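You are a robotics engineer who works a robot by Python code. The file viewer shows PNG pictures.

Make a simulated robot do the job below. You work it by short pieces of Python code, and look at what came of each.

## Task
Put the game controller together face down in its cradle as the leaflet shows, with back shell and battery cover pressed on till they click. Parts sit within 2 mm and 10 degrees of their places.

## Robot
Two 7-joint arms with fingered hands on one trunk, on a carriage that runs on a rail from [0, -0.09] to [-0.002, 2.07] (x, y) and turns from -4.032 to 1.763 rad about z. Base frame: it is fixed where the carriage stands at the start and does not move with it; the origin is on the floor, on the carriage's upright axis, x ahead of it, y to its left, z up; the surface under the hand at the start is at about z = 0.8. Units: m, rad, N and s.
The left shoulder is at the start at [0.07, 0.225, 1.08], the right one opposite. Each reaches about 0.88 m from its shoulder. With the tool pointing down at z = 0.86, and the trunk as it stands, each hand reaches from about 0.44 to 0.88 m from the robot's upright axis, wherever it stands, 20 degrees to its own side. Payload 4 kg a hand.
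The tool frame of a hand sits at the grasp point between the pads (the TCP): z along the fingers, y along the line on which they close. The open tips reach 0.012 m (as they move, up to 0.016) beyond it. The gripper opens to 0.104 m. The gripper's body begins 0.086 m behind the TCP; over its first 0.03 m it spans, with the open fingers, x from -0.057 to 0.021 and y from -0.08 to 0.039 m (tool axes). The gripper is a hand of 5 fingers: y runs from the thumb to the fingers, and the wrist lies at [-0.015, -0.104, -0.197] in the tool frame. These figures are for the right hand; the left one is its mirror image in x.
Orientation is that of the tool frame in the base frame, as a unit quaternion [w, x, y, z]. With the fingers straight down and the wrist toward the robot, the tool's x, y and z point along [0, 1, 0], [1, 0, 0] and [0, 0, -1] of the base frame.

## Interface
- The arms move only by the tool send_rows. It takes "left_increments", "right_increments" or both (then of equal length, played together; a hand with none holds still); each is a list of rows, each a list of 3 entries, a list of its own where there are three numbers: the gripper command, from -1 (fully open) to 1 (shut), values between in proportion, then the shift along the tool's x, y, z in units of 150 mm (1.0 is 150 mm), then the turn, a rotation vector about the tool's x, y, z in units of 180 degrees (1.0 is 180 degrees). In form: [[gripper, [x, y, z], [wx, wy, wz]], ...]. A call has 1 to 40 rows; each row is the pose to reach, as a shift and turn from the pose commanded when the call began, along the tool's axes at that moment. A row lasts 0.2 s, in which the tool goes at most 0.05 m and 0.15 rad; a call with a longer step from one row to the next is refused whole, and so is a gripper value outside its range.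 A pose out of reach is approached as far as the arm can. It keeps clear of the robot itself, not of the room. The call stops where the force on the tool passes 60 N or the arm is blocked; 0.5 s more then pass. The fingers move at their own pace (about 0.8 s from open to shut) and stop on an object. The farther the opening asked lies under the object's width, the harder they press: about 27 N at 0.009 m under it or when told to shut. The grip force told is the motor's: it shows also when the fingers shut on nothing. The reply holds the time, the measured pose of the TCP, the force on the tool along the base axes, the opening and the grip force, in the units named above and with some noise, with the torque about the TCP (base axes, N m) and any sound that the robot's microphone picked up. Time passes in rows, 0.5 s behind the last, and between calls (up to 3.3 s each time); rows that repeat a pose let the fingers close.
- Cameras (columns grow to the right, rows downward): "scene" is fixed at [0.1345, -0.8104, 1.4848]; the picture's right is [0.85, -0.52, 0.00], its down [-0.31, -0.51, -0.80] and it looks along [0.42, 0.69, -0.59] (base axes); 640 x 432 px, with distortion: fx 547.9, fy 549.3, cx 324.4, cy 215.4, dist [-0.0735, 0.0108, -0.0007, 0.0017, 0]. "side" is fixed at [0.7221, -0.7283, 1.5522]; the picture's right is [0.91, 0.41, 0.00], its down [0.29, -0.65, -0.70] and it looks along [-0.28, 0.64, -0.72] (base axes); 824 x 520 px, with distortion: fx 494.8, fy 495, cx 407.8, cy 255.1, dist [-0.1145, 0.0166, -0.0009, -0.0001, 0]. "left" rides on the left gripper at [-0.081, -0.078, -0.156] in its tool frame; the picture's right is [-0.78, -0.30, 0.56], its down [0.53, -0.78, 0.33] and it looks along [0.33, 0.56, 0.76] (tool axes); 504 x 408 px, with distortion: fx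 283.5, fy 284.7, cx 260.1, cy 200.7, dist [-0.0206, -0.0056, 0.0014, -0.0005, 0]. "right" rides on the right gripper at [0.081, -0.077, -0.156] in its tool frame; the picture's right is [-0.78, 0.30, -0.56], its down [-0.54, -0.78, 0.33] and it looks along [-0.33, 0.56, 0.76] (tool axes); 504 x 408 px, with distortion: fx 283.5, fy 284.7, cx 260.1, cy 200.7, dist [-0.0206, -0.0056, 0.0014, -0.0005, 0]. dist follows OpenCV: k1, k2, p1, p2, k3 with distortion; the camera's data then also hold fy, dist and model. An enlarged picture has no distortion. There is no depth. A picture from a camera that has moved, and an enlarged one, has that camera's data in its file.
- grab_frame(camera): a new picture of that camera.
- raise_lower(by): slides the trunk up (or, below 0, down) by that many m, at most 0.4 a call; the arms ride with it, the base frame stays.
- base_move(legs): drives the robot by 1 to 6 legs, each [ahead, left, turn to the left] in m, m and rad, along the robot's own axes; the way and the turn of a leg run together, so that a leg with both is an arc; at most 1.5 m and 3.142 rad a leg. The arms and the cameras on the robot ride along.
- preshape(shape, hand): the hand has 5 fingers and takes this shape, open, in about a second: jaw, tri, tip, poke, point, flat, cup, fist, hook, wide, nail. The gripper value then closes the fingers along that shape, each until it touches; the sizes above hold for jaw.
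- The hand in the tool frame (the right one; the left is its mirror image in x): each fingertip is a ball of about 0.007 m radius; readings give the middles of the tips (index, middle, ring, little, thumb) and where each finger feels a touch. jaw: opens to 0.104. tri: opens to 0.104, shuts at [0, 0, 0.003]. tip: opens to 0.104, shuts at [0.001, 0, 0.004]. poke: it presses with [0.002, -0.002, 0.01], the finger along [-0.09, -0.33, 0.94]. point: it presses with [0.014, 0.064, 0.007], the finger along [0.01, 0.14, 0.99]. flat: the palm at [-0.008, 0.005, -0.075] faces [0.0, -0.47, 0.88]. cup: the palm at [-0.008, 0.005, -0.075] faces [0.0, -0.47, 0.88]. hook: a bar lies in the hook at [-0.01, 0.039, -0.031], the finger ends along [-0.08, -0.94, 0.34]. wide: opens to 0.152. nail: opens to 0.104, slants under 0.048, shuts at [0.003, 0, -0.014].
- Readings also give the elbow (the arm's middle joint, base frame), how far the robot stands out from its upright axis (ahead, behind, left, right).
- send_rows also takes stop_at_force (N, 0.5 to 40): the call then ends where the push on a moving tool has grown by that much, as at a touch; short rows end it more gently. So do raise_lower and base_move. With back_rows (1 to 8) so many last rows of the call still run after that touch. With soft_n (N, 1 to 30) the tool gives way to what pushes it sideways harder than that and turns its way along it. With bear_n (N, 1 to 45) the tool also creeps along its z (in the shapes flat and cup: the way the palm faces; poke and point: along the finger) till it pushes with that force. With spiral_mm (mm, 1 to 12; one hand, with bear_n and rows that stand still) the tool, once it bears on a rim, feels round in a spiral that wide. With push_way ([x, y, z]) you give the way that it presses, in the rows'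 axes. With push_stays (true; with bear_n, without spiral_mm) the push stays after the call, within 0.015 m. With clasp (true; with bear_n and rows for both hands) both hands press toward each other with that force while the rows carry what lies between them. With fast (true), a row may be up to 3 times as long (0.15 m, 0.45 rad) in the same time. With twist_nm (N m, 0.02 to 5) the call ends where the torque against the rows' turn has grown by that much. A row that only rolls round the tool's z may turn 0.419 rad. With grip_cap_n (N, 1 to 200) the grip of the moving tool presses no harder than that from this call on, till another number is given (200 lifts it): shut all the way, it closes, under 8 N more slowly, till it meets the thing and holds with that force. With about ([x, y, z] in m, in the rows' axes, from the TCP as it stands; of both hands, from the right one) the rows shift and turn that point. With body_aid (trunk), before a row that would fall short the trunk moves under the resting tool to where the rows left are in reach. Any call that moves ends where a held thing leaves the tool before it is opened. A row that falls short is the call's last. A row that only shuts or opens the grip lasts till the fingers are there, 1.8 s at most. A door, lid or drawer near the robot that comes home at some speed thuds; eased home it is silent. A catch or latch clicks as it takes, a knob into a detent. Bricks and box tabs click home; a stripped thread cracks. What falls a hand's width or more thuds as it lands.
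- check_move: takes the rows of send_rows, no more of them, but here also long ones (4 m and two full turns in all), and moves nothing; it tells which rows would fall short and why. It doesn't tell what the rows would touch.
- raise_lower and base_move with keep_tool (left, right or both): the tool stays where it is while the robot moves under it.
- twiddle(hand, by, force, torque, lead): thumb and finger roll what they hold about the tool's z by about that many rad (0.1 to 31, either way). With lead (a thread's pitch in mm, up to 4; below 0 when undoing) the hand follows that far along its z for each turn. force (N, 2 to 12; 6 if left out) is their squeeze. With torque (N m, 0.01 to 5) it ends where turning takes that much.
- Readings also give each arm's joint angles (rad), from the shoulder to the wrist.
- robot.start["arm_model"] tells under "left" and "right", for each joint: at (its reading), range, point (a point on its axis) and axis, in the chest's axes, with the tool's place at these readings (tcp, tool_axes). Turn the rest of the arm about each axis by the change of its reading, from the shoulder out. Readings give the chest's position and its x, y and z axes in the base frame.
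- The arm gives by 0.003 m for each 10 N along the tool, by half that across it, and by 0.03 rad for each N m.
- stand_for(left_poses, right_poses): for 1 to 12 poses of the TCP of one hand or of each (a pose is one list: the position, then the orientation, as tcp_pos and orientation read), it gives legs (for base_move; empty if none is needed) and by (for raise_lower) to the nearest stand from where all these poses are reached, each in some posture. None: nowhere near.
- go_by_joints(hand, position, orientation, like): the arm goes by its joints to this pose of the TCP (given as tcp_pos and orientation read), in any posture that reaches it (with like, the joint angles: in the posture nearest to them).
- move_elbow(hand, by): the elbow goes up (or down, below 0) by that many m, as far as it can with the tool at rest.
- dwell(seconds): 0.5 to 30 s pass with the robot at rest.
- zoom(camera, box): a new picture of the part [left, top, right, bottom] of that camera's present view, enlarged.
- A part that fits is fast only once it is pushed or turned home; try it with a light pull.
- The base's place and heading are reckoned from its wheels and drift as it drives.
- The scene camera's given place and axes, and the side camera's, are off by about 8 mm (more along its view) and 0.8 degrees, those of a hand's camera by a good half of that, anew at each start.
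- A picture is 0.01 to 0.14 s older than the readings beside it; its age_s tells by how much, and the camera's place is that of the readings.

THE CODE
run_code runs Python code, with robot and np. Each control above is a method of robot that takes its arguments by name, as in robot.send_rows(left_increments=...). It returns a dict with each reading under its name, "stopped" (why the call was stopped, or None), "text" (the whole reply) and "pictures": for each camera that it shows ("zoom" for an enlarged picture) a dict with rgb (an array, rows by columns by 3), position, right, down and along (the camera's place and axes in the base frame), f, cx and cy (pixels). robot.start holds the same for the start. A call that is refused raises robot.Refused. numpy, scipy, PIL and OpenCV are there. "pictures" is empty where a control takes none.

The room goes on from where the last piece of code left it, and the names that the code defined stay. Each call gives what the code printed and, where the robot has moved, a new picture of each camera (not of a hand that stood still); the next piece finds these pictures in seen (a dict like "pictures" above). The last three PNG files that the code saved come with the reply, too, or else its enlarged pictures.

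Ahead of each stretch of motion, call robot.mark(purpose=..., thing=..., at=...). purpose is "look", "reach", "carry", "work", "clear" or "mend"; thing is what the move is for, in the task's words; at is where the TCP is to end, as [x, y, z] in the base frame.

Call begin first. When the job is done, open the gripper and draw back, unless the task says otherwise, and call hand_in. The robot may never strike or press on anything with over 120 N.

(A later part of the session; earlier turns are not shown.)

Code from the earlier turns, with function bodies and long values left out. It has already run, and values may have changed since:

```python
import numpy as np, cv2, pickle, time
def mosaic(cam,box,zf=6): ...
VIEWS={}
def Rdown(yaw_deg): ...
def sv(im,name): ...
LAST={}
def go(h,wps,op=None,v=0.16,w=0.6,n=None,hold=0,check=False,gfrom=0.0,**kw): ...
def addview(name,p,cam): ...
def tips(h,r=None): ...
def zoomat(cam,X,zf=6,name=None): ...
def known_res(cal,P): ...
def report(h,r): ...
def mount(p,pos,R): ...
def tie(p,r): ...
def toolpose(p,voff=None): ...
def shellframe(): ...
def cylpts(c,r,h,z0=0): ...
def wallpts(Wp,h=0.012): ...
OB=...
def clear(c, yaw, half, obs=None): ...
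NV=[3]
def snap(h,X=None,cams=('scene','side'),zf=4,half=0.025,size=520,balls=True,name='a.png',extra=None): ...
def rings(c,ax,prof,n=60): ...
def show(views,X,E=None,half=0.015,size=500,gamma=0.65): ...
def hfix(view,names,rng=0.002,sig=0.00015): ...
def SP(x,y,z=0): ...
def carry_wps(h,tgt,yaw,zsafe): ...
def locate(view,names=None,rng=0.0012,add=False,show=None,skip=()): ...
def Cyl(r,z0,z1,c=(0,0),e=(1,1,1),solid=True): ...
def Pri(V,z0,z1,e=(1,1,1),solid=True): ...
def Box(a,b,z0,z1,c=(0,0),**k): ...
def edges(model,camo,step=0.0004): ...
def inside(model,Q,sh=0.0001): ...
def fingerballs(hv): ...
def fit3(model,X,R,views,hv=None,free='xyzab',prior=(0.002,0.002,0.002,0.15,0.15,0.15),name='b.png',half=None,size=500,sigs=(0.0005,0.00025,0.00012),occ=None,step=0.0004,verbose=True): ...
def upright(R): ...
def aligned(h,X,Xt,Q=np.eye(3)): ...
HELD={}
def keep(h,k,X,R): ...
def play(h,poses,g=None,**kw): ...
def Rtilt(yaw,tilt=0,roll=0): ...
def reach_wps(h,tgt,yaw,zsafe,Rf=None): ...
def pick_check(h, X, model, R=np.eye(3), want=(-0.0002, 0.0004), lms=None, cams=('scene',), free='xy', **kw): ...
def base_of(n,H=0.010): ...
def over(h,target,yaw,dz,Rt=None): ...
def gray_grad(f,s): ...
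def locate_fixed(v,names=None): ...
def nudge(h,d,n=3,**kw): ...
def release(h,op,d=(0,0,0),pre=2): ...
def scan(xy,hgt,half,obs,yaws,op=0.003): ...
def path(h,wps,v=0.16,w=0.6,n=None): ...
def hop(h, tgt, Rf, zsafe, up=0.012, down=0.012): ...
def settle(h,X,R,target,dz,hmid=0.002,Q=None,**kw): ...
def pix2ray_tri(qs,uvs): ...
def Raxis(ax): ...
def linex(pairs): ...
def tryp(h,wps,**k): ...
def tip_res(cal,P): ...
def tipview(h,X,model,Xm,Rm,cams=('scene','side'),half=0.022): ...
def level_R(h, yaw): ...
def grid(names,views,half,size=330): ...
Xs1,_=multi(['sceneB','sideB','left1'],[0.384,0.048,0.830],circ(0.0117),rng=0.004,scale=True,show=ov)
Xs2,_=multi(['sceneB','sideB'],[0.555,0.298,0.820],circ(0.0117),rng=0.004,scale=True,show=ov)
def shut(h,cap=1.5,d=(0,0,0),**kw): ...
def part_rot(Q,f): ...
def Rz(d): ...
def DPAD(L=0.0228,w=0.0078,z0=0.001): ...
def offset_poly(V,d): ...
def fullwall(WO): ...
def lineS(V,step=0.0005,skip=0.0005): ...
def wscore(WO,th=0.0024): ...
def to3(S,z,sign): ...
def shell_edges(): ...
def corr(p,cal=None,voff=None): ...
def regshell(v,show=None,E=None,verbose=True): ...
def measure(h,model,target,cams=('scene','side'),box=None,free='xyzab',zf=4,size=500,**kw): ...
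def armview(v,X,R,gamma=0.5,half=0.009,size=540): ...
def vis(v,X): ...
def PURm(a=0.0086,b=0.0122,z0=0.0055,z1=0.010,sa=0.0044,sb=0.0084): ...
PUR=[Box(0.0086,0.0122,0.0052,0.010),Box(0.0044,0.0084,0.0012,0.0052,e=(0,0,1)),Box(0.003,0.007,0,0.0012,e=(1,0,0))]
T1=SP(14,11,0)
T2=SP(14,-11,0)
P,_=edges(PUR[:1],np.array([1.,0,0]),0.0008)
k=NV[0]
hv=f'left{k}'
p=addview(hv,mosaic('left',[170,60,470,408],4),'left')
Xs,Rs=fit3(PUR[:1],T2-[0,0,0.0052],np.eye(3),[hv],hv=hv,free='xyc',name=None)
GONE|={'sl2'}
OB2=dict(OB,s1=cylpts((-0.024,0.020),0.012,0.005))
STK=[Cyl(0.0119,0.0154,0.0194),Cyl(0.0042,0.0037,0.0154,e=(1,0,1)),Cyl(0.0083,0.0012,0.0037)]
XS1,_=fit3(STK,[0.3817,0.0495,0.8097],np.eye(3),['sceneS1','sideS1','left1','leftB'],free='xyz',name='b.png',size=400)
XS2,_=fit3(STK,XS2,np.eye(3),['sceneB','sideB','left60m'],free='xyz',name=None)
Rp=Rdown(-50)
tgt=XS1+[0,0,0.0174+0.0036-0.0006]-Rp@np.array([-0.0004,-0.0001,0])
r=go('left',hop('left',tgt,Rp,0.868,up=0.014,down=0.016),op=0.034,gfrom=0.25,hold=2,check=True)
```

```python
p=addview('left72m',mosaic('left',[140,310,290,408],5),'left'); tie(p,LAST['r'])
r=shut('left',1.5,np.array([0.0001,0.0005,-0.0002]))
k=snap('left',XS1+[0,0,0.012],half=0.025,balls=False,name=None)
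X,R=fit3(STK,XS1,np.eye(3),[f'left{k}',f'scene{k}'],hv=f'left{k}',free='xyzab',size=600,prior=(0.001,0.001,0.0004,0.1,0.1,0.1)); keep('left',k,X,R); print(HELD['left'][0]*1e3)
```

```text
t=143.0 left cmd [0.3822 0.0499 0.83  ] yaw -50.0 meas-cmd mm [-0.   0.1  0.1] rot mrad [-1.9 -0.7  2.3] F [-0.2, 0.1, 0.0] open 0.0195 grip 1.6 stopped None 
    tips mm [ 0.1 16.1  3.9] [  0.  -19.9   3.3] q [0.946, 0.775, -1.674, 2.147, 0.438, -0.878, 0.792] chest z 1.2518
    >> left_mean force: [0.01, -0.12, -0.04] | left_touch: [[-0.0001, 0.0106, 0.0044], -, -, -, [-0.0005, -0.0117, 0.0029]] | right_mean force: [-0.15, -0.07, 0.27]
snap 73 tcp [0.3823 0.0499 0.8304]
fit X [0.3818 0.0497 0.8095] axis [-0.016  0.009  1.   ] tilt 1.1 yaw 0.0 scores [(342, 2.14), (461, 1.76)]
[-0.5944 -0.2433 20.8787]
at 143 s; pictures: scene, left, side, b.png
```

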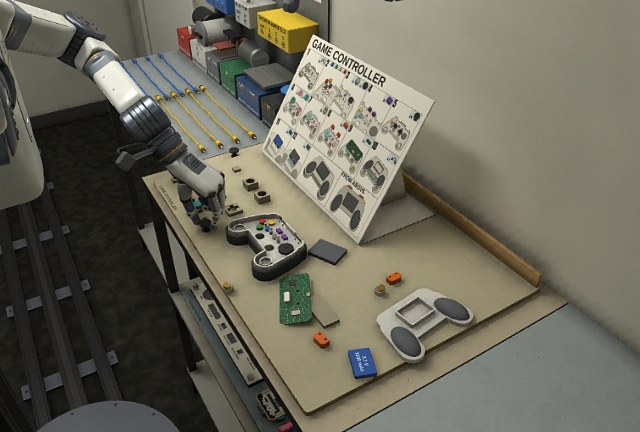

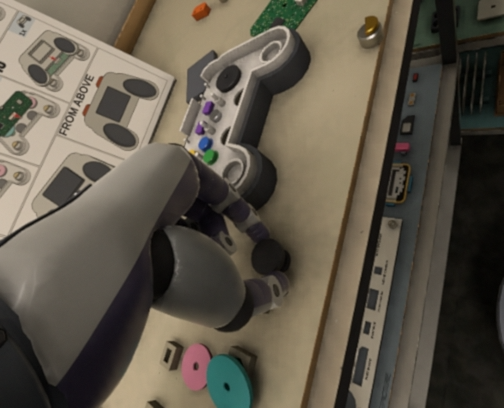

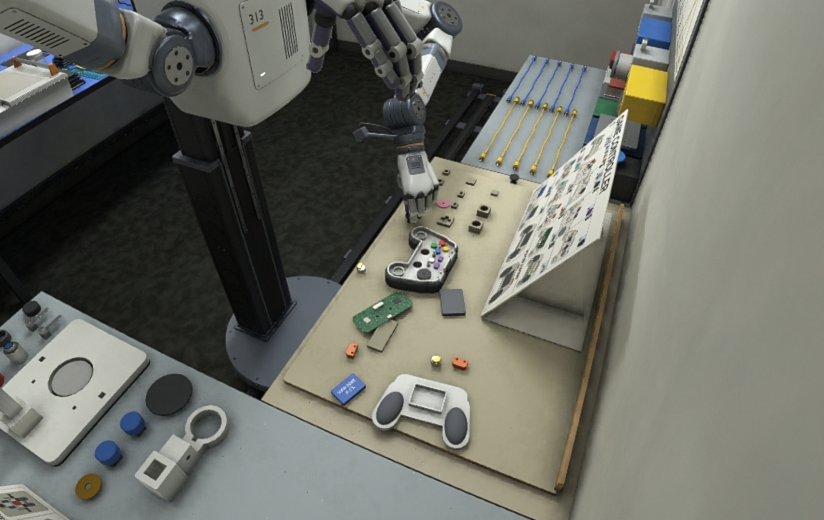

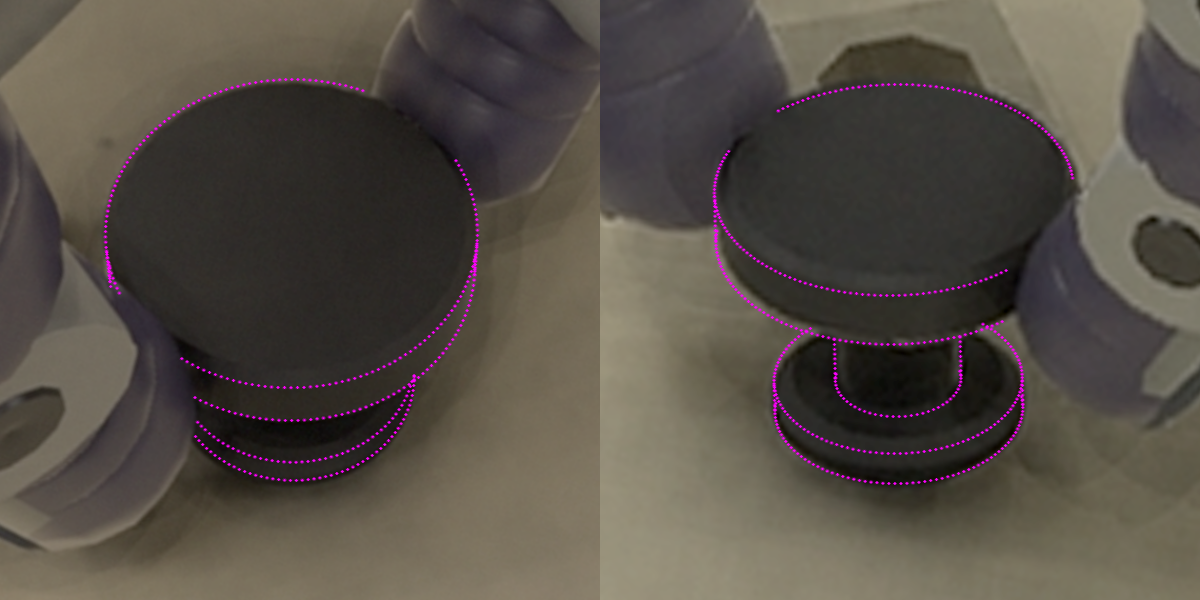

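```python
H1=SP(-24,20,0)
Rt=level_R('left',-80)
tgt=over('left',H1,0,0.003,Rt); print(tgt)
robot.mark(purpose='carry',thing='first thumbstick',at=(tgt-[0,0,0.011]).tolist())
r=go('left',hop('left',tgt,Rt,0.878,up=0.03,down=0.016),hold=2,check=True,grip_cap_n=3)
if r: X,R=measure('left',STK,H1,cams=('scene','side'),free='xyzab',prior=(0.001,0.001,0.0006,0.08,0.08,0.08))
```

```text
[ 0.4567 -0.0442  0.8516]
t=145.7 left cmd [ 0.4567 -0.0442  0.8516] yaw -80.0 meas-cmd mm [-0.6  2.   0.8] rot mrad [4.4 2.2 1.7] F [0.3, -0.5, -0.3] open 0.0195 grip 2.9 stopped None 
    tips mm [-1.4 15.9  4.3] [  0.  -19.9   3.3] q [1.274, 0.438, -1.799, 1.712, 1.286, -0.642, -0.063] chest z 1.2513
    >> left_mean force: [0.1, -0.11, -0.02] | left_touch: [[-0.001, 0.0113, 0.0028], -, -, -, [0.0006, -0.0118, 0.0034]] | right_mean force: [0.01, 0.33, -0.14]
left74 edges 760 / 949 med err 0.09 x [-0.33 -0.01  1.98 -0.17 -1.4   0.58] tcp [ 0.4559 -0.0439  0.8533]
scene74 edges 812 / 1002 med err 0.10 x [-0.02  0.07 -1.22] 
side74 edges 640 / 817 med err 0.11 x [ 0.13  0.05 -2.55] 
fit X [ 0.454  -0.0431  0.8326] axis [ 0.022 -0.024  0.999] tilt 1.9 yaw -29.8 scores [(346, 2.44), (330, 2.43), (195, 1.49)]
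view 74 part - target mm [-1.87  0.72  4.88] in tool [-1.54 -0.87 20.67] tcp-cmd [-0.83  0.22  1.65]
at 146 s; pictures: scene, left, side, b.png
```

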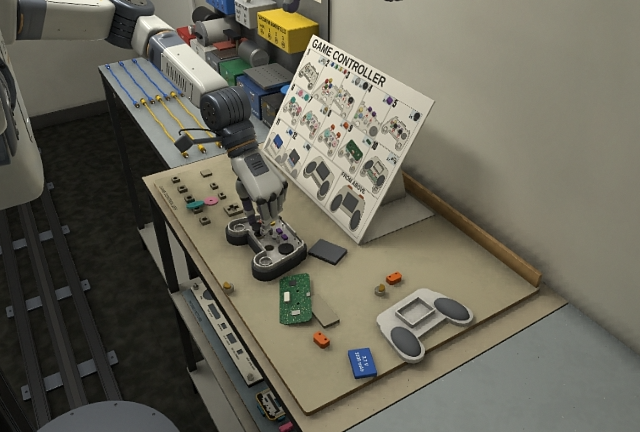

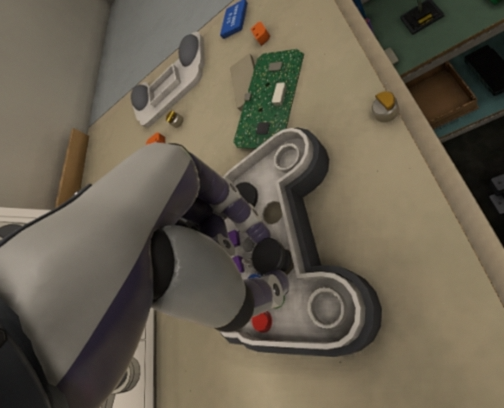

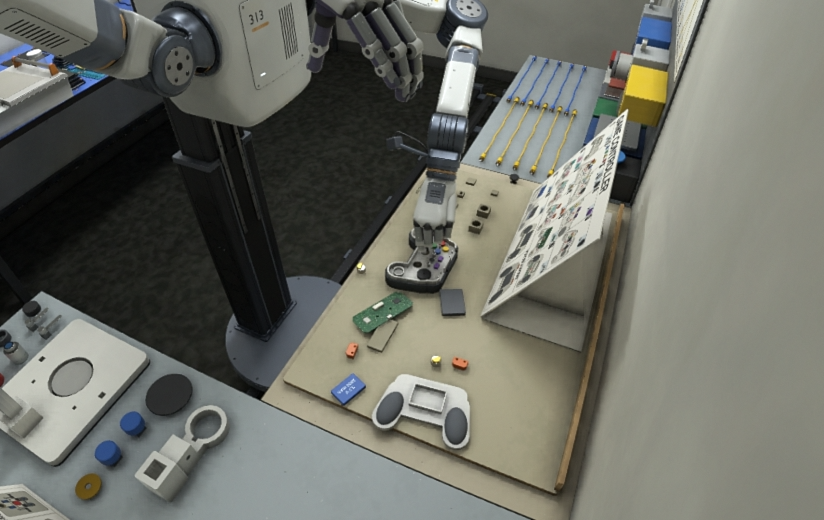

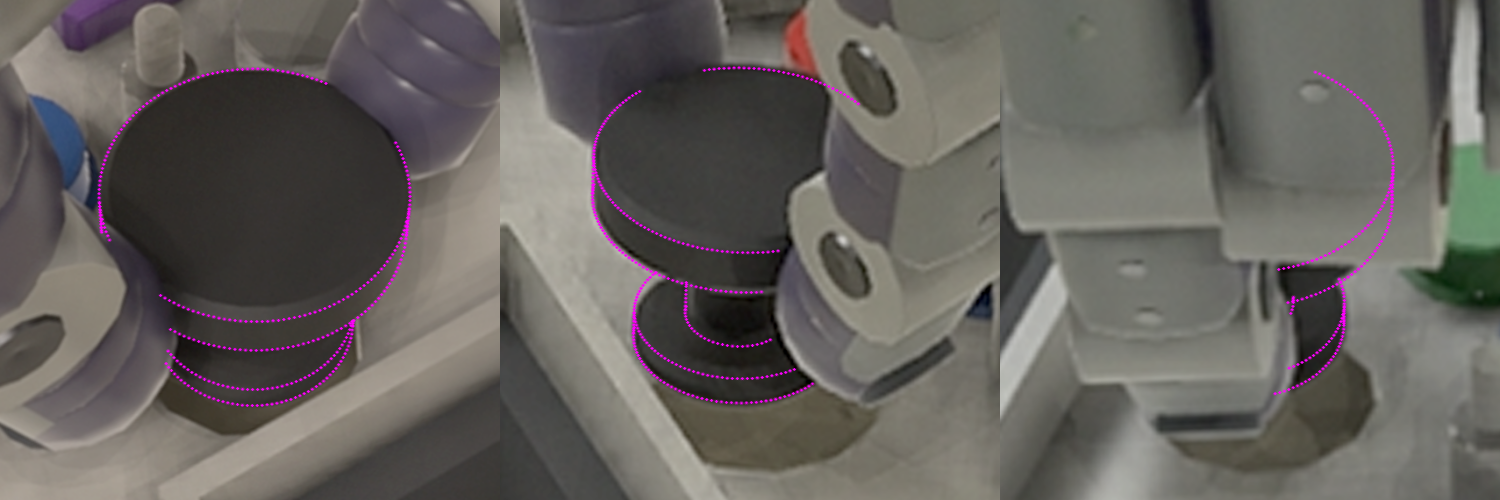

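```python
def insert(h,X,R,target,zs,Q=None,v=0.025,**kw):
    Q=upright(R) if Q is None else Q
    W=[]
    for z in zs:
        pt,Rn=aligned(h,X,np.array(target)+[0,0,z],Q); W.append((pt,Rn,0.3))
    return go(h,W,v=v,w=0.2,hold=1,**kw)
r=insert('left',X,R,H1,[0.0025,-0.0065],stop_at_force=2.5)
X,R=measure('left',STK,H1,cams=('scene',),free='xyzab',prior=(0.001,0.001,0.0006,0.04,0.04,0.04),size=600)
print('flange centre off',(X+R[:,2]*0.0174-H1)*1e3)
```

```text
t=146.9 left cmd [ 0.4581 -0.0444  0.8403] yaw -80.0 meas-cmd mm [-0.5  0.2  1.3] rot mrad [ 2.7 -2.   1.7] F [0.0, -0.3, -1.0] open 0.0195 grip 2.7 stopped None 
    tips mm [-1.4 15.9  4.3] [  0.  -19.9   3.3] q [1.243, 0.447, -1.803, 1.703, 1.236, -0.597, -0.065] chest z 1.2513
    >> left_touch: [[0.0008, 0.0108, 0.0035], -, -, -, [-0.0002, -0.012, 0.003]]
left75 edges 770 / 967 med err 0.08 x [ 0.08 -0.46  0.67  0.2  -0.34  0.44] tcp [ 0.458  -0.0443  0.8421]
scene75 edges 794 / 990 med err 0.09 x [-0.    0.08 -1.22] 
fit X [ 0.4569 -0.0436  0.8213] axis [-0.009 -0.015  1.   ] tilt 1.0 yaw -29.8 scores [(338, 2.13), (316, 1.91)]
view 75 part - target mm [ 0.97  0.14 -6.42] in tool [-1.38 -1.16 20.73] tcp-cmd [-0.1   0.11  1.77]
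flange centre off [ 0.8167 -0.1251 10.9728]
at 147 s; pictures: scene, left, side, b.png
```

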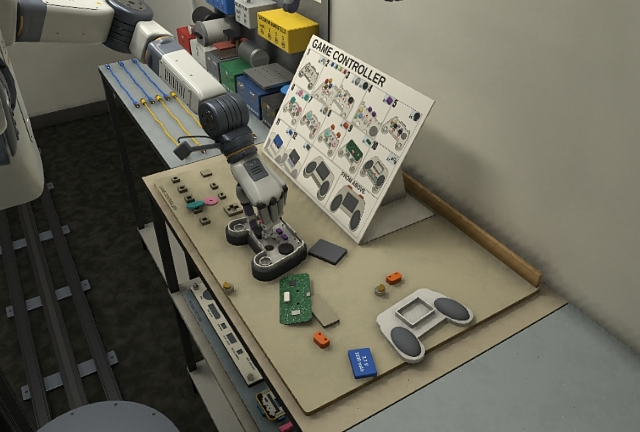

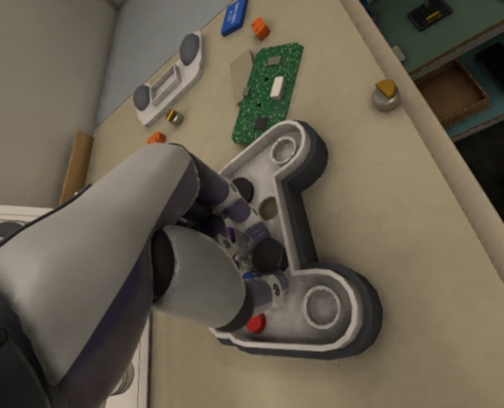

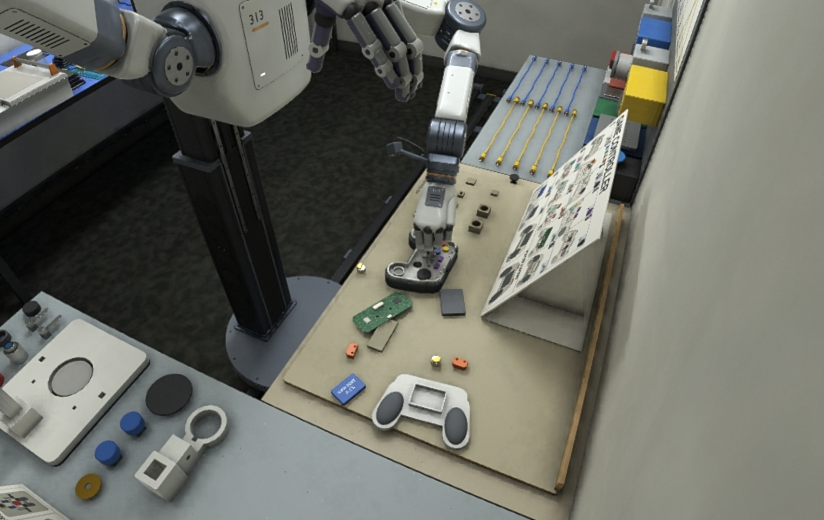

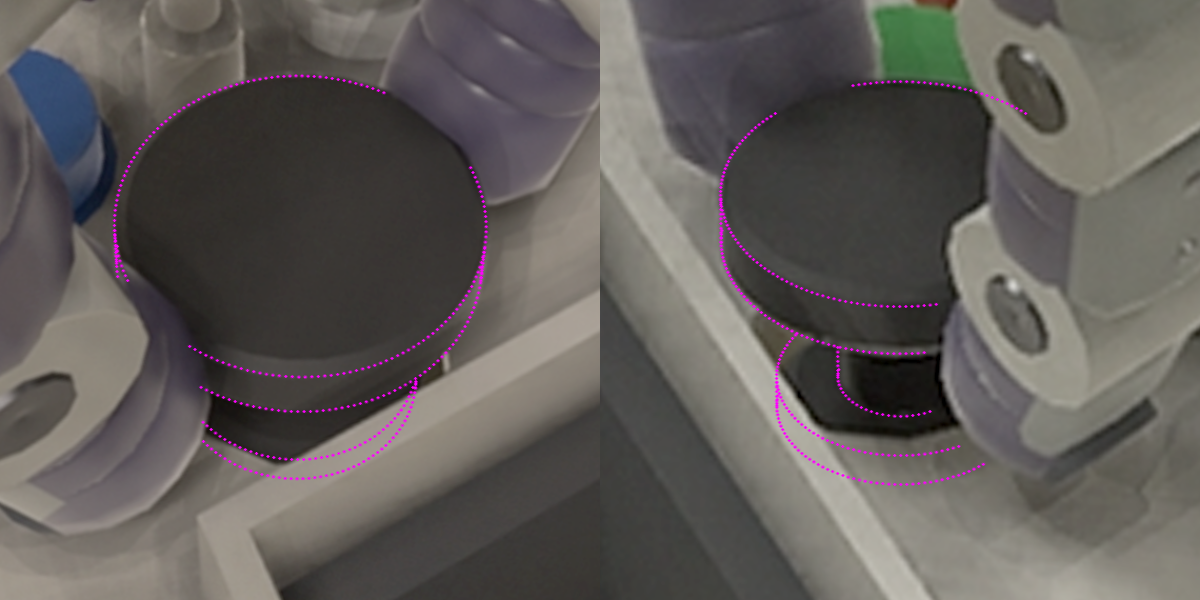

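```python
r=release('left',0.0305,(-0.8,0.1,-1.1),pre=3)
def after(h,model,X0,R0=np.eye(3),cams=('scene',),free='xyzab',tgt=None,box=None,**kw):
    r=LAST['r']; k=NV[0]; NV[0]+=1; hv=h+str(k)
    p=addview(hv,mosaic(h,box or ([170,60,470,408] if h=='left' else [34,60,334,408]),4),h); tie(p,r); regshell(hv)
    for c in cams: zoomat(c,(X0+SP(-18,0,12))/2,6,c+str(k)); regshell(c+str(k))
    X,R=fit3(model,X0,R0,[hv]+[c+str(k) for c in cams],hv=hv,free=free,**kw); print('view',k,'off mm',((X-(X0 if tgt is None else tgt))*1e3).round(2)); return X,R
FL=[Cyl(0.0119,0,0.004)]
X,R=after('left',FL,H1,size=600,half=0.022)
```

```text
t=148.6 left cmd [ 0.4573 -0.0443  0.8392] yaw -80.0 meas-cmd mm [-0.9 -0.2  1.4] rot mrad [ 2.7 -2.   1.7] F [0.3, 0.1, 0.8] open 0.03 grip 0.1 stopped None 
    tips mm [ 0.4 21.   3.7] [ -0.9 -23.5   3. ] q [1.237, 0.445, -1.803, 1.705, 1.227, -0.595, -0.059] chest z 1.2513
    >> left_mean force: [0.11, -0.29, 0.9] | left_touch: [-, -, -, -, [-0.003, -0.0275, 0.0119]] | right_mean force: [0.03, -0.01, -0.13]
left76 edges 739 / 916 med err 0.09 x [ 0.16 -0.18  1.61  0.27 -0.19 -0.55] tcp [ 0.4565 -0.0447  0.8403]
scene76 edges 779 / 965 med err 0.10 x [ 0.15  0.18 -0.99] 
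fit X [ 0.4555 -0.0437  0.8285] axis [-0.004 -0.003  1.   ] tilt 0.3 yaw -0.0 scores [(271, 2.42), (224, 2.03)]
view 76 off mm [-0.42  0.11  0.73]
at 149 s; pictures: scene, left, side, b.png
```

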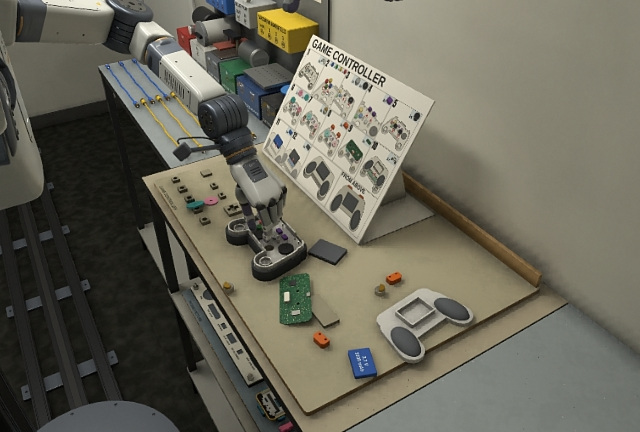

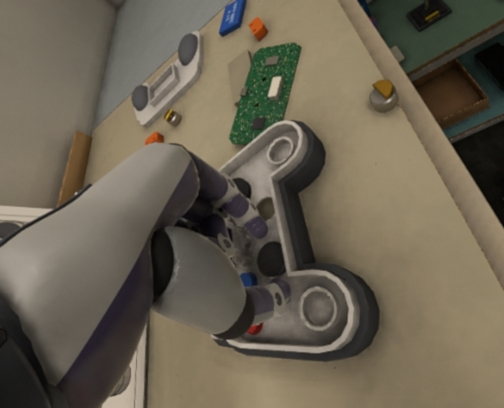

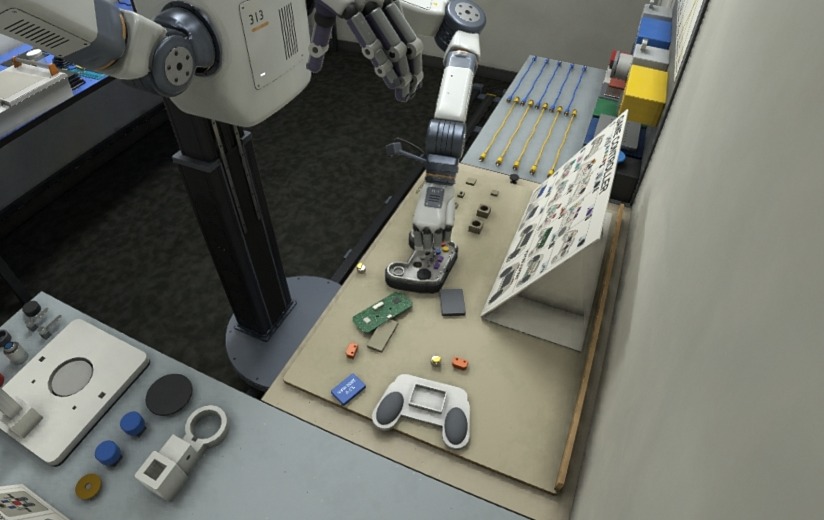

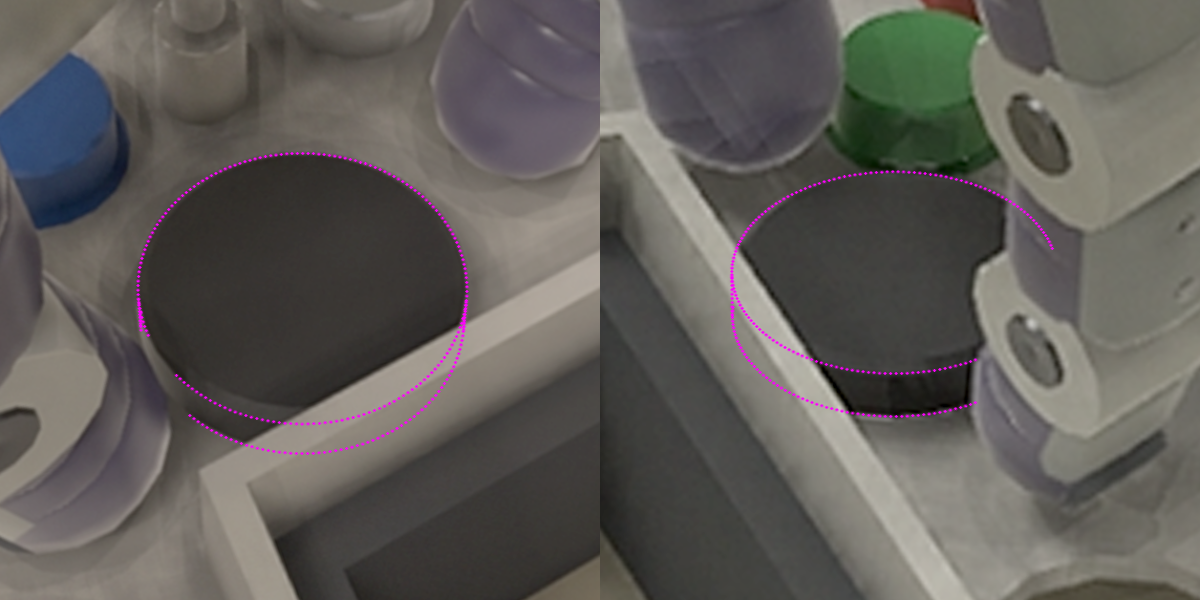

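```python
GONE|={'s1'}; OB['s1']=cylpts((-0.0244,0.020),0.012,0.0047)
Rp=Rdown(-25)
tgt=XS2+[0,0,0.0174+0.0036-0.0006]-Rp@np.array([-0.0004,-0.0001,0]); print(tgt)
robot.mark(purpose='reach',thing='second thumbstick',at=tgt.tolist())
r=go('left',hop('left',tgt,Rp,0.868,up=0.018,down=0.018),op=0.034,gfrom=0.25,hold=2,check=True)
if r: d=pick_check('left',XS2,STK,np.eye(3),want=(-0.0004,-0.0001),cams=('scene','side'),half=0.03)
```

```text
[0.555  0.3039 0.8201]
t=152.9 left cmd [0.555  0.3039 0.8201] yaw -25.0 meas-cmd mm [1.4 1.5 0.4] rot mrad [-2.8  0.6 -2.8] F [-0.3, 0.4, -1.1] open 0.0323 grip 0.0 stopped None 
    tips mm [ 0.2 24.   4.8] [ -0.9 -23.5   3. ] q [1.157, 1.077, -1.721, 1.639, 1.038, -0.457, 0.414] chest z 1.2499
    >> left_mean force: [0.22, -0.03, -0.23] | right_mean force: [0.01, -0.13, -0.02]
fit X [0.5554 0.3044 0.7997] axis [0. 0. 1.] tilt 0.0 yaw 0.0 scores [(430, 2.57)]
view 77 part in tool mm [-0.89 -0.53 20.86] seen-known [0.71 0.83 0.  ] tcp [0.5563 0.305  0.8205] shift mm [-0.58 -0.28  0.  ]
at 153 s; pictures: scene, left, side, a.png
```

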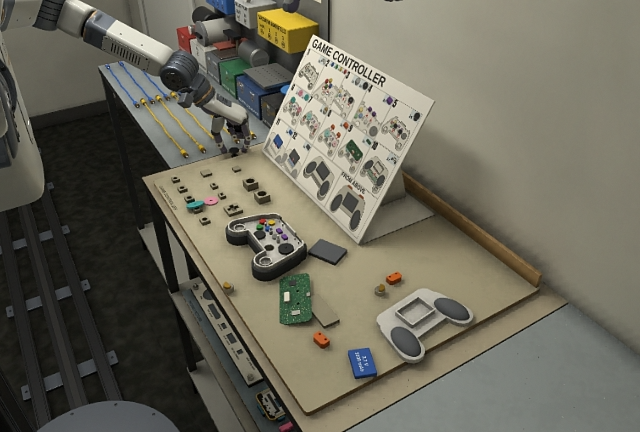

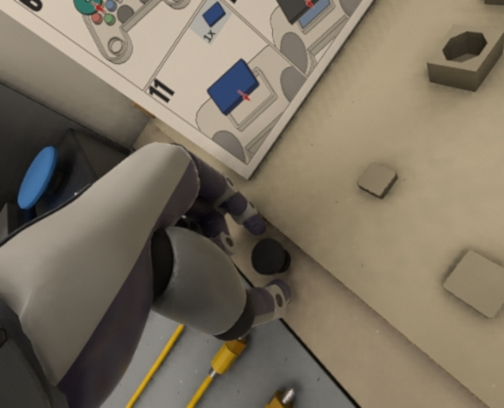

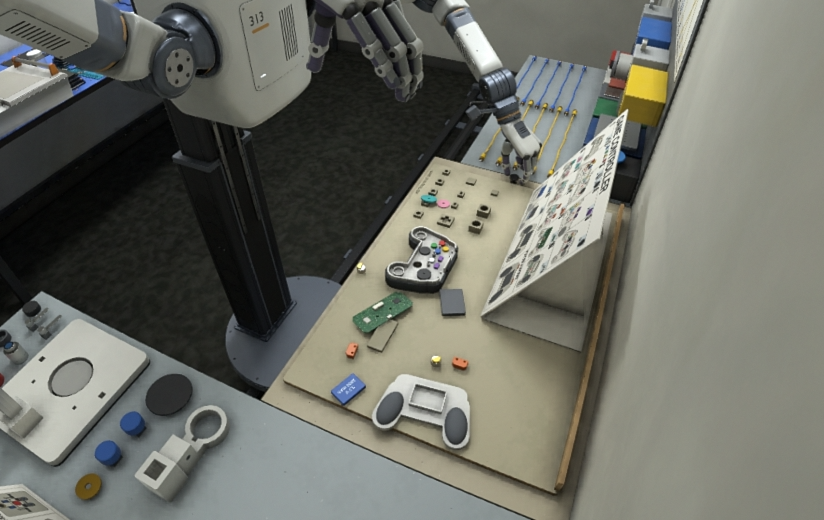

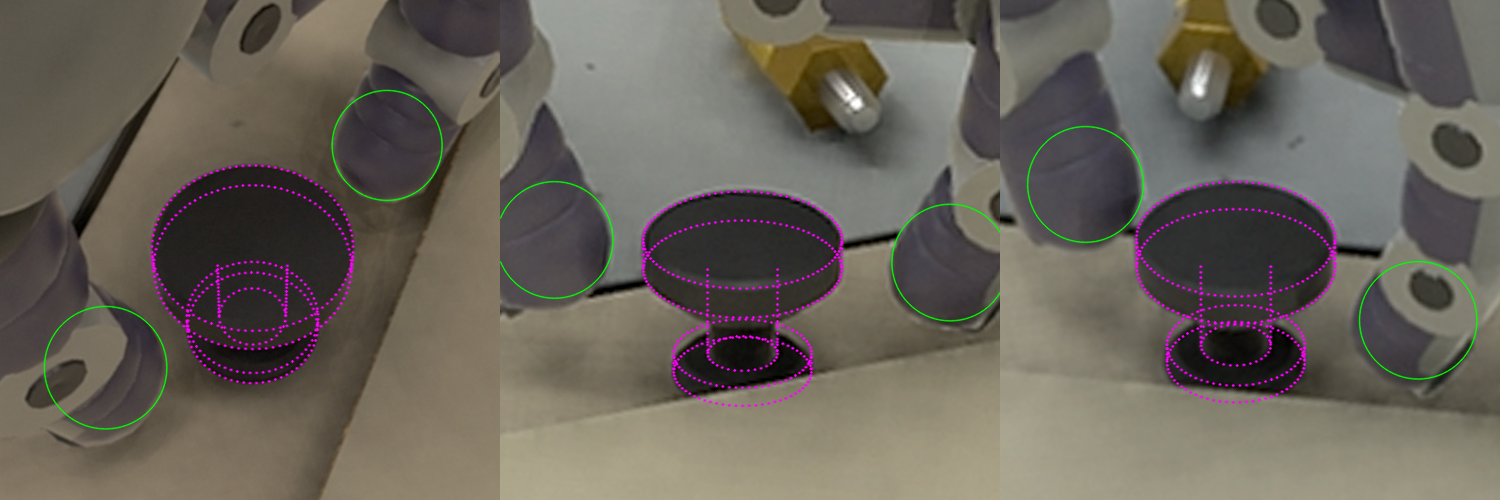

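```python
for c in ['scene','side']: zoomat(c,[0.405,0.137,0.815],6,c+'T')
r=shut('left',1.5,np.array([-0.0007,-0.0003,0.0]))
k=snap('left',XS2+[0,0,0.012],half=0.025,balls=False,name=None)
X,R=fit3(STK,XS2,np.eye(3),[f'left{k}',f'scene{k}',f'side{k}'],hv=f'left{k}',free='xyzab',prior=(0.001,0.001,0.0004,0.1,0.1,0.1)); keep('left',k,X,R); print(HELD['left'][0]*1e3)
```

```text
t=154.6 left cmd [0.5543 0.3036 0.8201] yaw -25.0 meas-cmd mm [-0.6  1.2  0.5] rot mrad [-2.8  0.6 -2.8] F [-0.7, -0.1, 0.0] open 0.0183 grip 1.0 stopped None 
    tips mm [ 0.1 14.9  3.1] [ -0.2 -21.5   2.9] q [1.155, 1.08, -1.721, 1.646, 1.031, -0.459, 0.419] chest z 1.2499
    >> left_mean force: [0.02, -0.22, 0.16] | left_touch: [[-0.0003, 0.0089, 0.0041], -, -, -, [-0.0005, -0.0148, 0.0027]] | right_mean force: [0.06, 0.07, 0.32]
snap 78 tcp [0.5537 0.3045 0.8207]
fit X [0.5524 0.3051 0.7995] axis [-0.042  0.024  0.999] tilt 2.7 yaw 0.0 scores [(330, 2.42), (484, 2.06), (467, 1.91)]
[-0.0075 -1.4197 21.218 ]
at 155 s; pictures: scene, left, side, b.png
```

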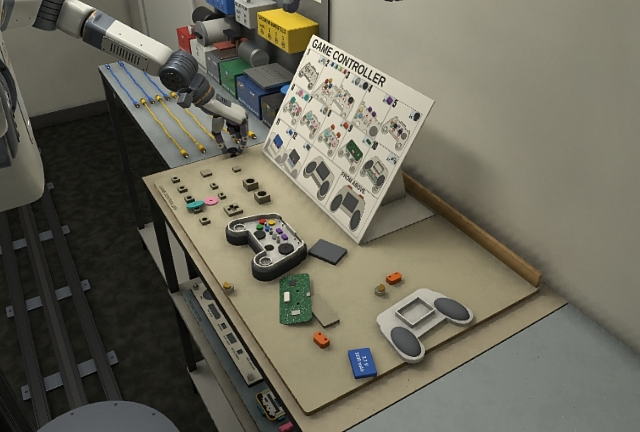

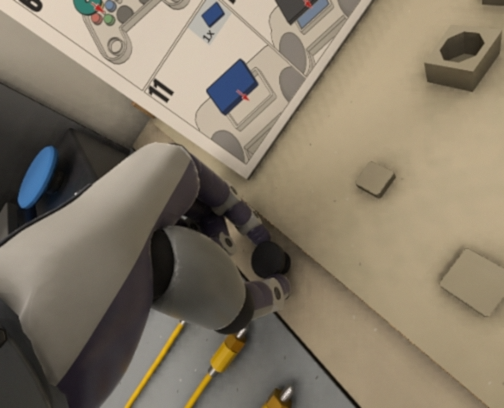

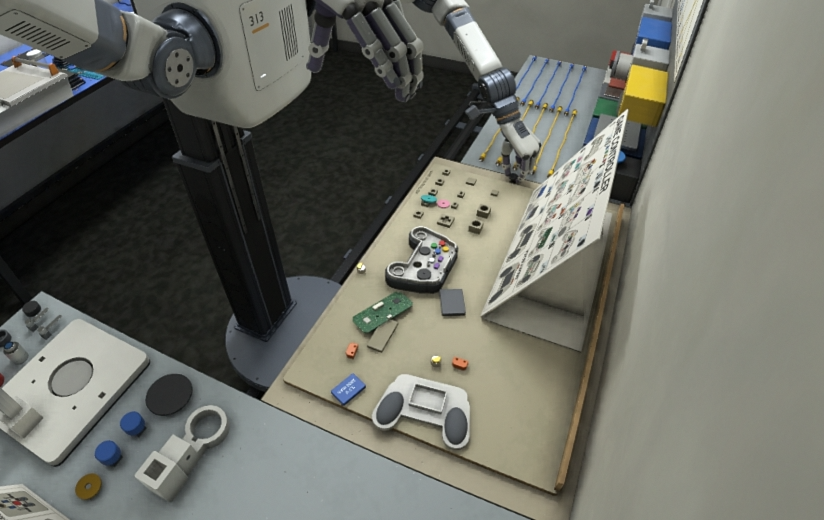

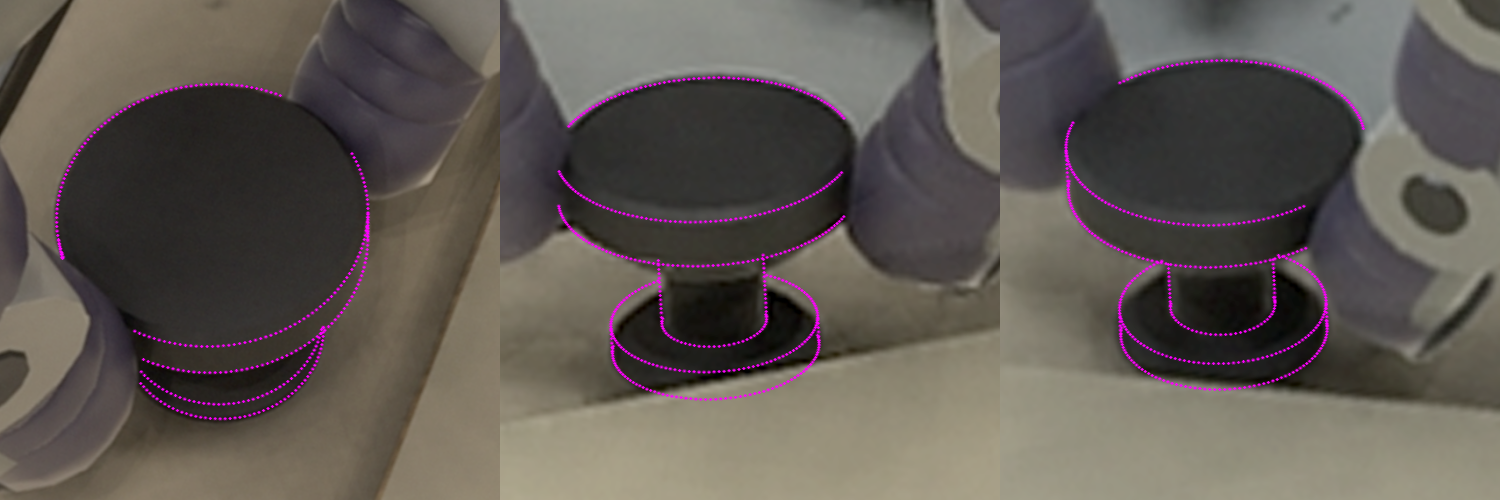

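```python
H2=SP(-24,-20,0)
Rt=level_R('left',-95)
tgt=over('left',H2,0,0.002,Rt); print(tgt)
robot.mark(purpose='carry',thing='second thumbstick',at=(tgt-[0,0,0.010]).tolist())
r=go('left',hop('left',tgt,Rt,0.880,up=0.03,down=0.016),hold=2,check=True,grip_cap_n=3)
if r: X,R=measure('left',STK,H2,cams=('scene','side'),free='xyzab',prior=(0.0015,0.0015,0.0006,0.08,0.08,0.08))
```

```text
[ 0.4557 -0.0862  0.8509]
t=159.1 left cmd [ 0.4557 -0.0862  0.8509] yaw -95.0 meas-cmd mm [1.  0.7 1.8] rot mrad [-2.8  2.   1.3] F [-0.3, -0.5, 1.1] open 0.0177 grip 3.3 stopped None 
    tips mm [-0.3 15.4  3.3] [  0.1 -20.3   2.8] q [1.26, 0.281, -1.756, 1.534, 1.55, -0.744, -0.487] chest z 1.2506
    >> left_mean force: [0.1, -0.14, -0.27] | left_touch: [[-0.0011, 0.0104, 0.0039], -, -, -, [0.0, -0.0143, 0.0027]] | right_mean force: [0.02, 0.11, -0.1]
left79 edges 590 / 766 med err 0.09 x [ 0.47 -0.12  2.14 -0.02 -0.95 -0.06] tcp [ 0.4563 -0.0866  0.8524]
scene79 edges 729 / 926 med err 0.10 x [ 0.16  0.17 -0.98] 
side79 edges 468 / 615 med err 0.11 x [ 0.11  0.17 -2.71] 
fit X [ 0.4556 -0.0841  0.8318] axis [ 0.007 -0.031  0.999] tilt 1.8 yaw -69.7 scores [(326, 2.43), (259, 2.14), (269, 1.41)]
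view 79 part - target mm [-0.28 -0.38  4.06] in tool [-0.92 -1.49 20.66] tcp-cmd [ 0.6  -0.45  1.52]
at 159 s; pictures: scene, left, side, b.png
```

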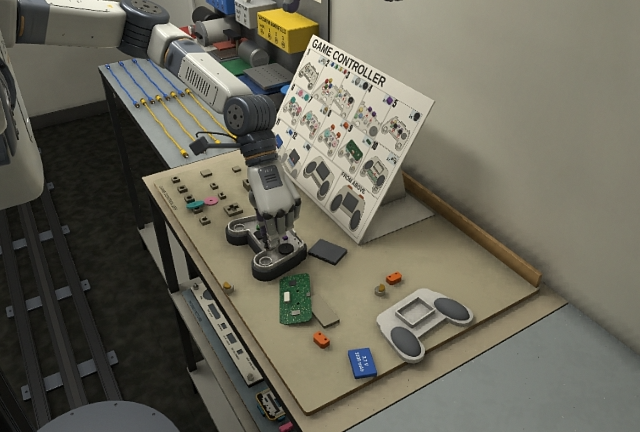

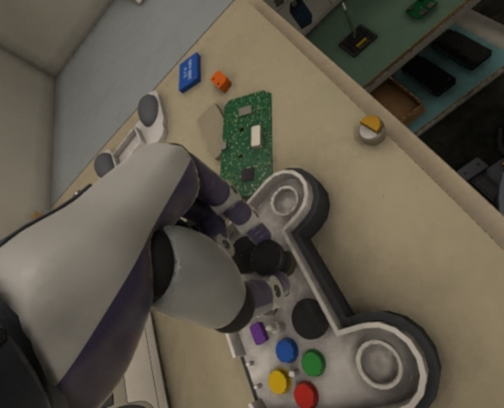

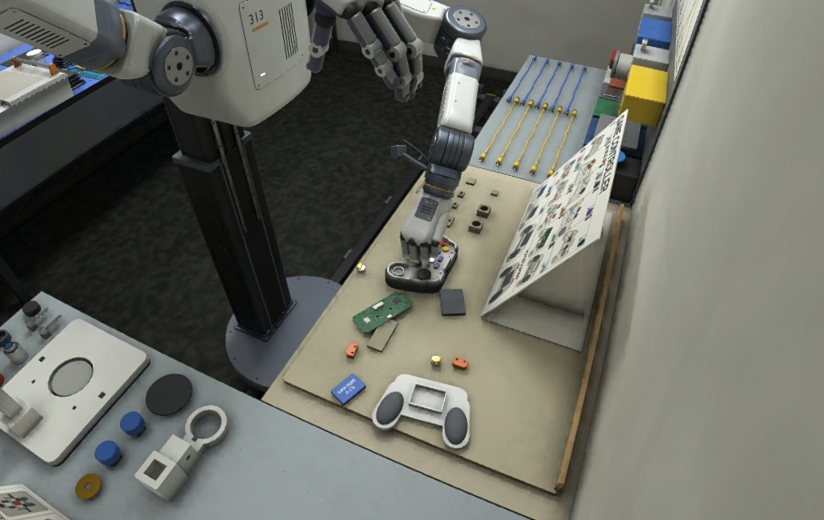

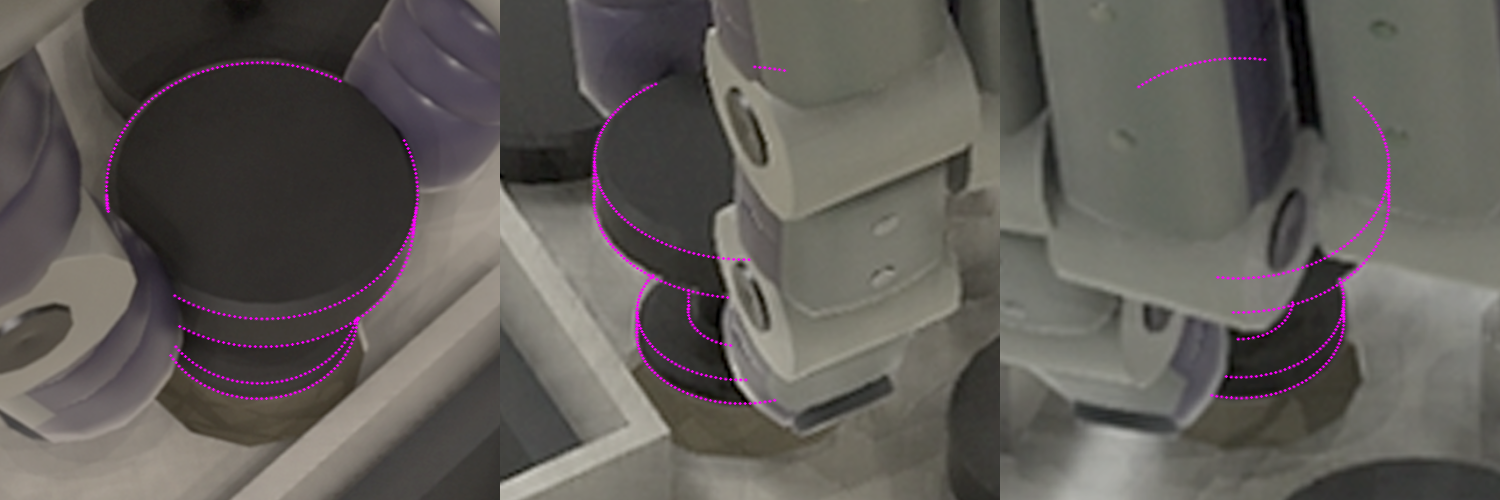

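```python
r=insert('left',X,R,H2,[0.002,-0.0060],Q=part_rot(upright(R),0.6),stop_at_force=2.5)
X,R=measure('left',STK,H2,cams=('scene',),free='xyzab',prior=(0.001,0.001,0.0006,0.04,0.04,0.04),size=600)
print('flange centre off',(X+R[:,2]*0.0174-H2)*1e3)
```

```text
t=160.3 left cmd [ 0.4559 -0.0854  0.8409] yaw -95.0 meas-cmd mm [1.8 0.8 1.8] rot mrad [-0.2 -1.3  3.1] F [-0.2, 0.4, 0.2] open 0.0177 grip 2.5 stopped None 
    tips mm [-0.3 15.4  3.3] [  0.1 -20.3   2.8] q [1.234, 0.29, -1.754, 1.524, 1.543, -0.719, -0.513] chest z 1.2506
    >> left_touch: [[-0.0012, 0.0105, 0.0044], -, -, -, [0.0002, -0.0143, 0.0035]]
left80 edges 572 / 728 med err 0.09 x [ 0.3  -0.4   3.56 -0.87 -0.94 -0.15] tcp [ 0.4563 -0.0854  0.8421]
scene80 edges 696 / 888 med err 0.09 x [ 0.05  0.08 -1.46] 
fit X [ 0.4563 -0.0836  0.8216] axis [-0.021 -0.004  1.   ] tilt 1.2 yaw -69.7 scores [(320, 2.54), (251, 1.86)]
view 80 part - target mm [ 0.34  0.18 -6.14] in tool [-0.35 -1.27 20.49] tcp-cmd [ 0.41 -0.01  1.21]
flange centre off [-0.0365  0.1193 11.2528]
at 160 s; pictures: scene, left, side, b.png
```

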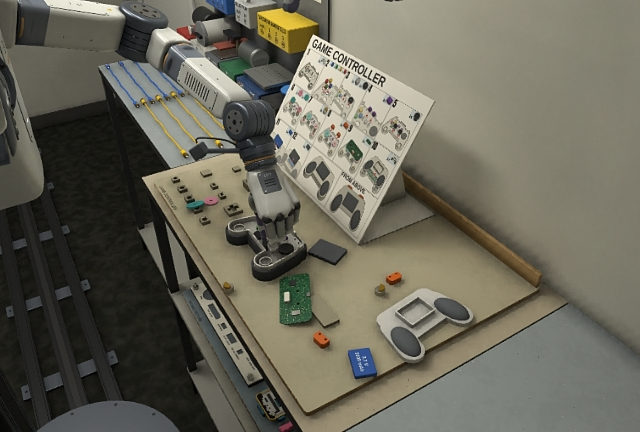

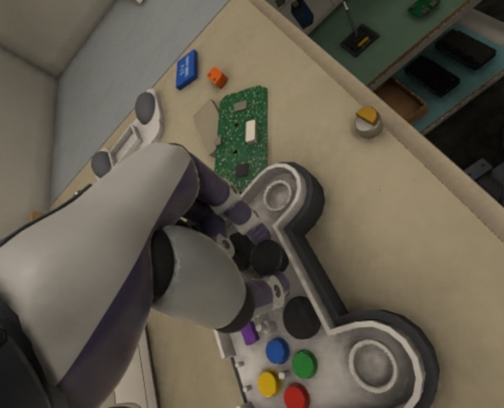

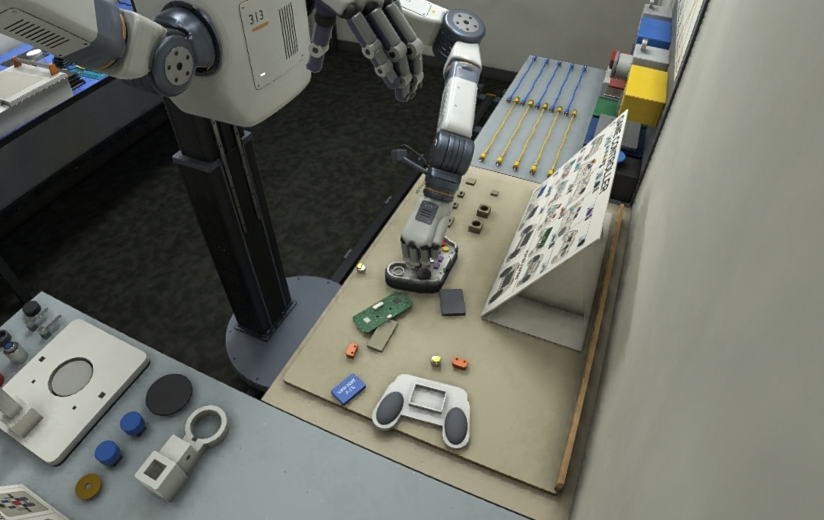

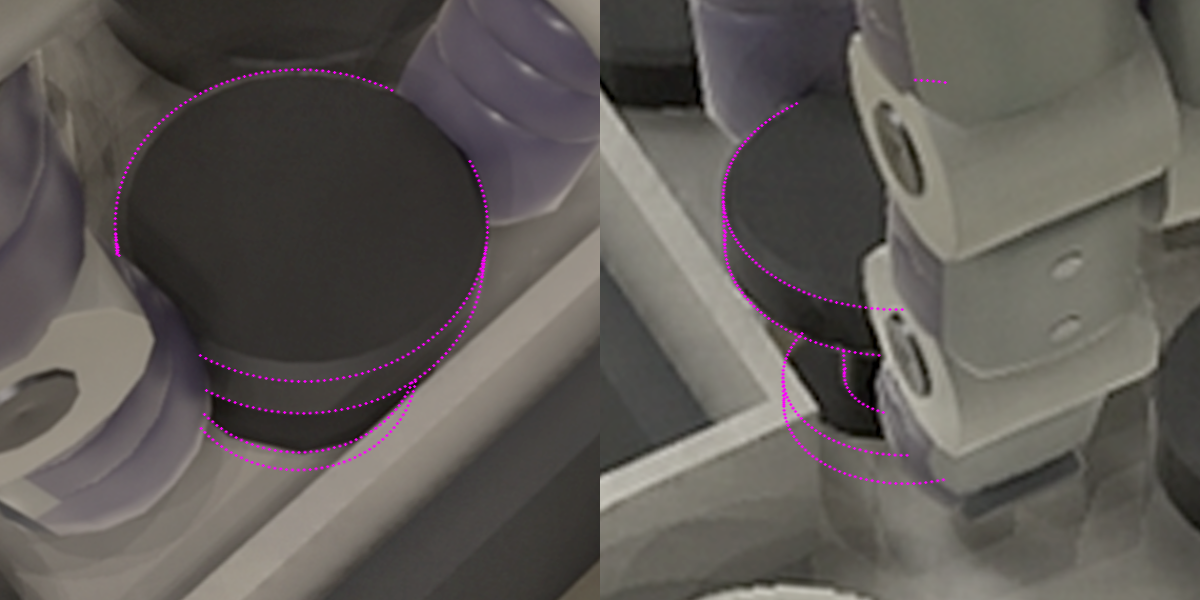

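```python
r=release('left',0.029,(0,0,0),pre=0)
X,R=after('left',FL,H2,size=600,half=0.022)
k=NV[0]-1
X,R=fit3(FL,H1+[0,0,0.0007],np.eye(3),[f'left{k}',f'scene{k}'],hv=f'left{k}',free='xy',name='a.png',half=0.022); print((X-H1)*1e3)
```

```text
t=161.7 left cmd [ 0.4559 -0.0854  0.8409] yaw -95.0 meas-cmd mm [1.9 0.9 1.8] rot mrad [-0.2 -1.3  3.1] F [-1.0, 0.9, -0.3] open 0.0274 grip 0.0 stopped None 
    tips mm [ 0.1 21.6  4.9] [ -0.1 -23.4   2.8] q [1.234, 0.29, -1.754, 1.524, 1.543, -0.719, -0.515] chest z 1.2506
    >> left_mean force: [-0.04, 0.04, -0.03] | right_mean force: [-0.02, -0.13, 0.0]
left81 edges 544 / 703 med err 0.09 x [ 0.39 -0.53  3.78 -0.79 -0.88 -0.19] tcp [ 0.4565 -0.0853  0.842 ]
scene81 edges 708 / 886 med err 0.10 x [ 0.13  0.17 -0.79] 
fit X [ 0.4559 -0.0836  0.8284] axis [ 0.004 -0.001  1.   ] tilt 0.2 yaw 0.0 scores [(253, 2.73), (175, 2.3)]
view 81 off mm [0.01 0.17 0.68]
fit X [ 0.4557 -0.0437  0.8285] axis [0. 0. 1.] tilt 0.0 yaw 0.0 scores [(258, 2.94), (162, 2.35)]
[-0.2648  0.0844  0.7   ]
at 162 s; pictures: scene, left, side, b.png, a.png
```

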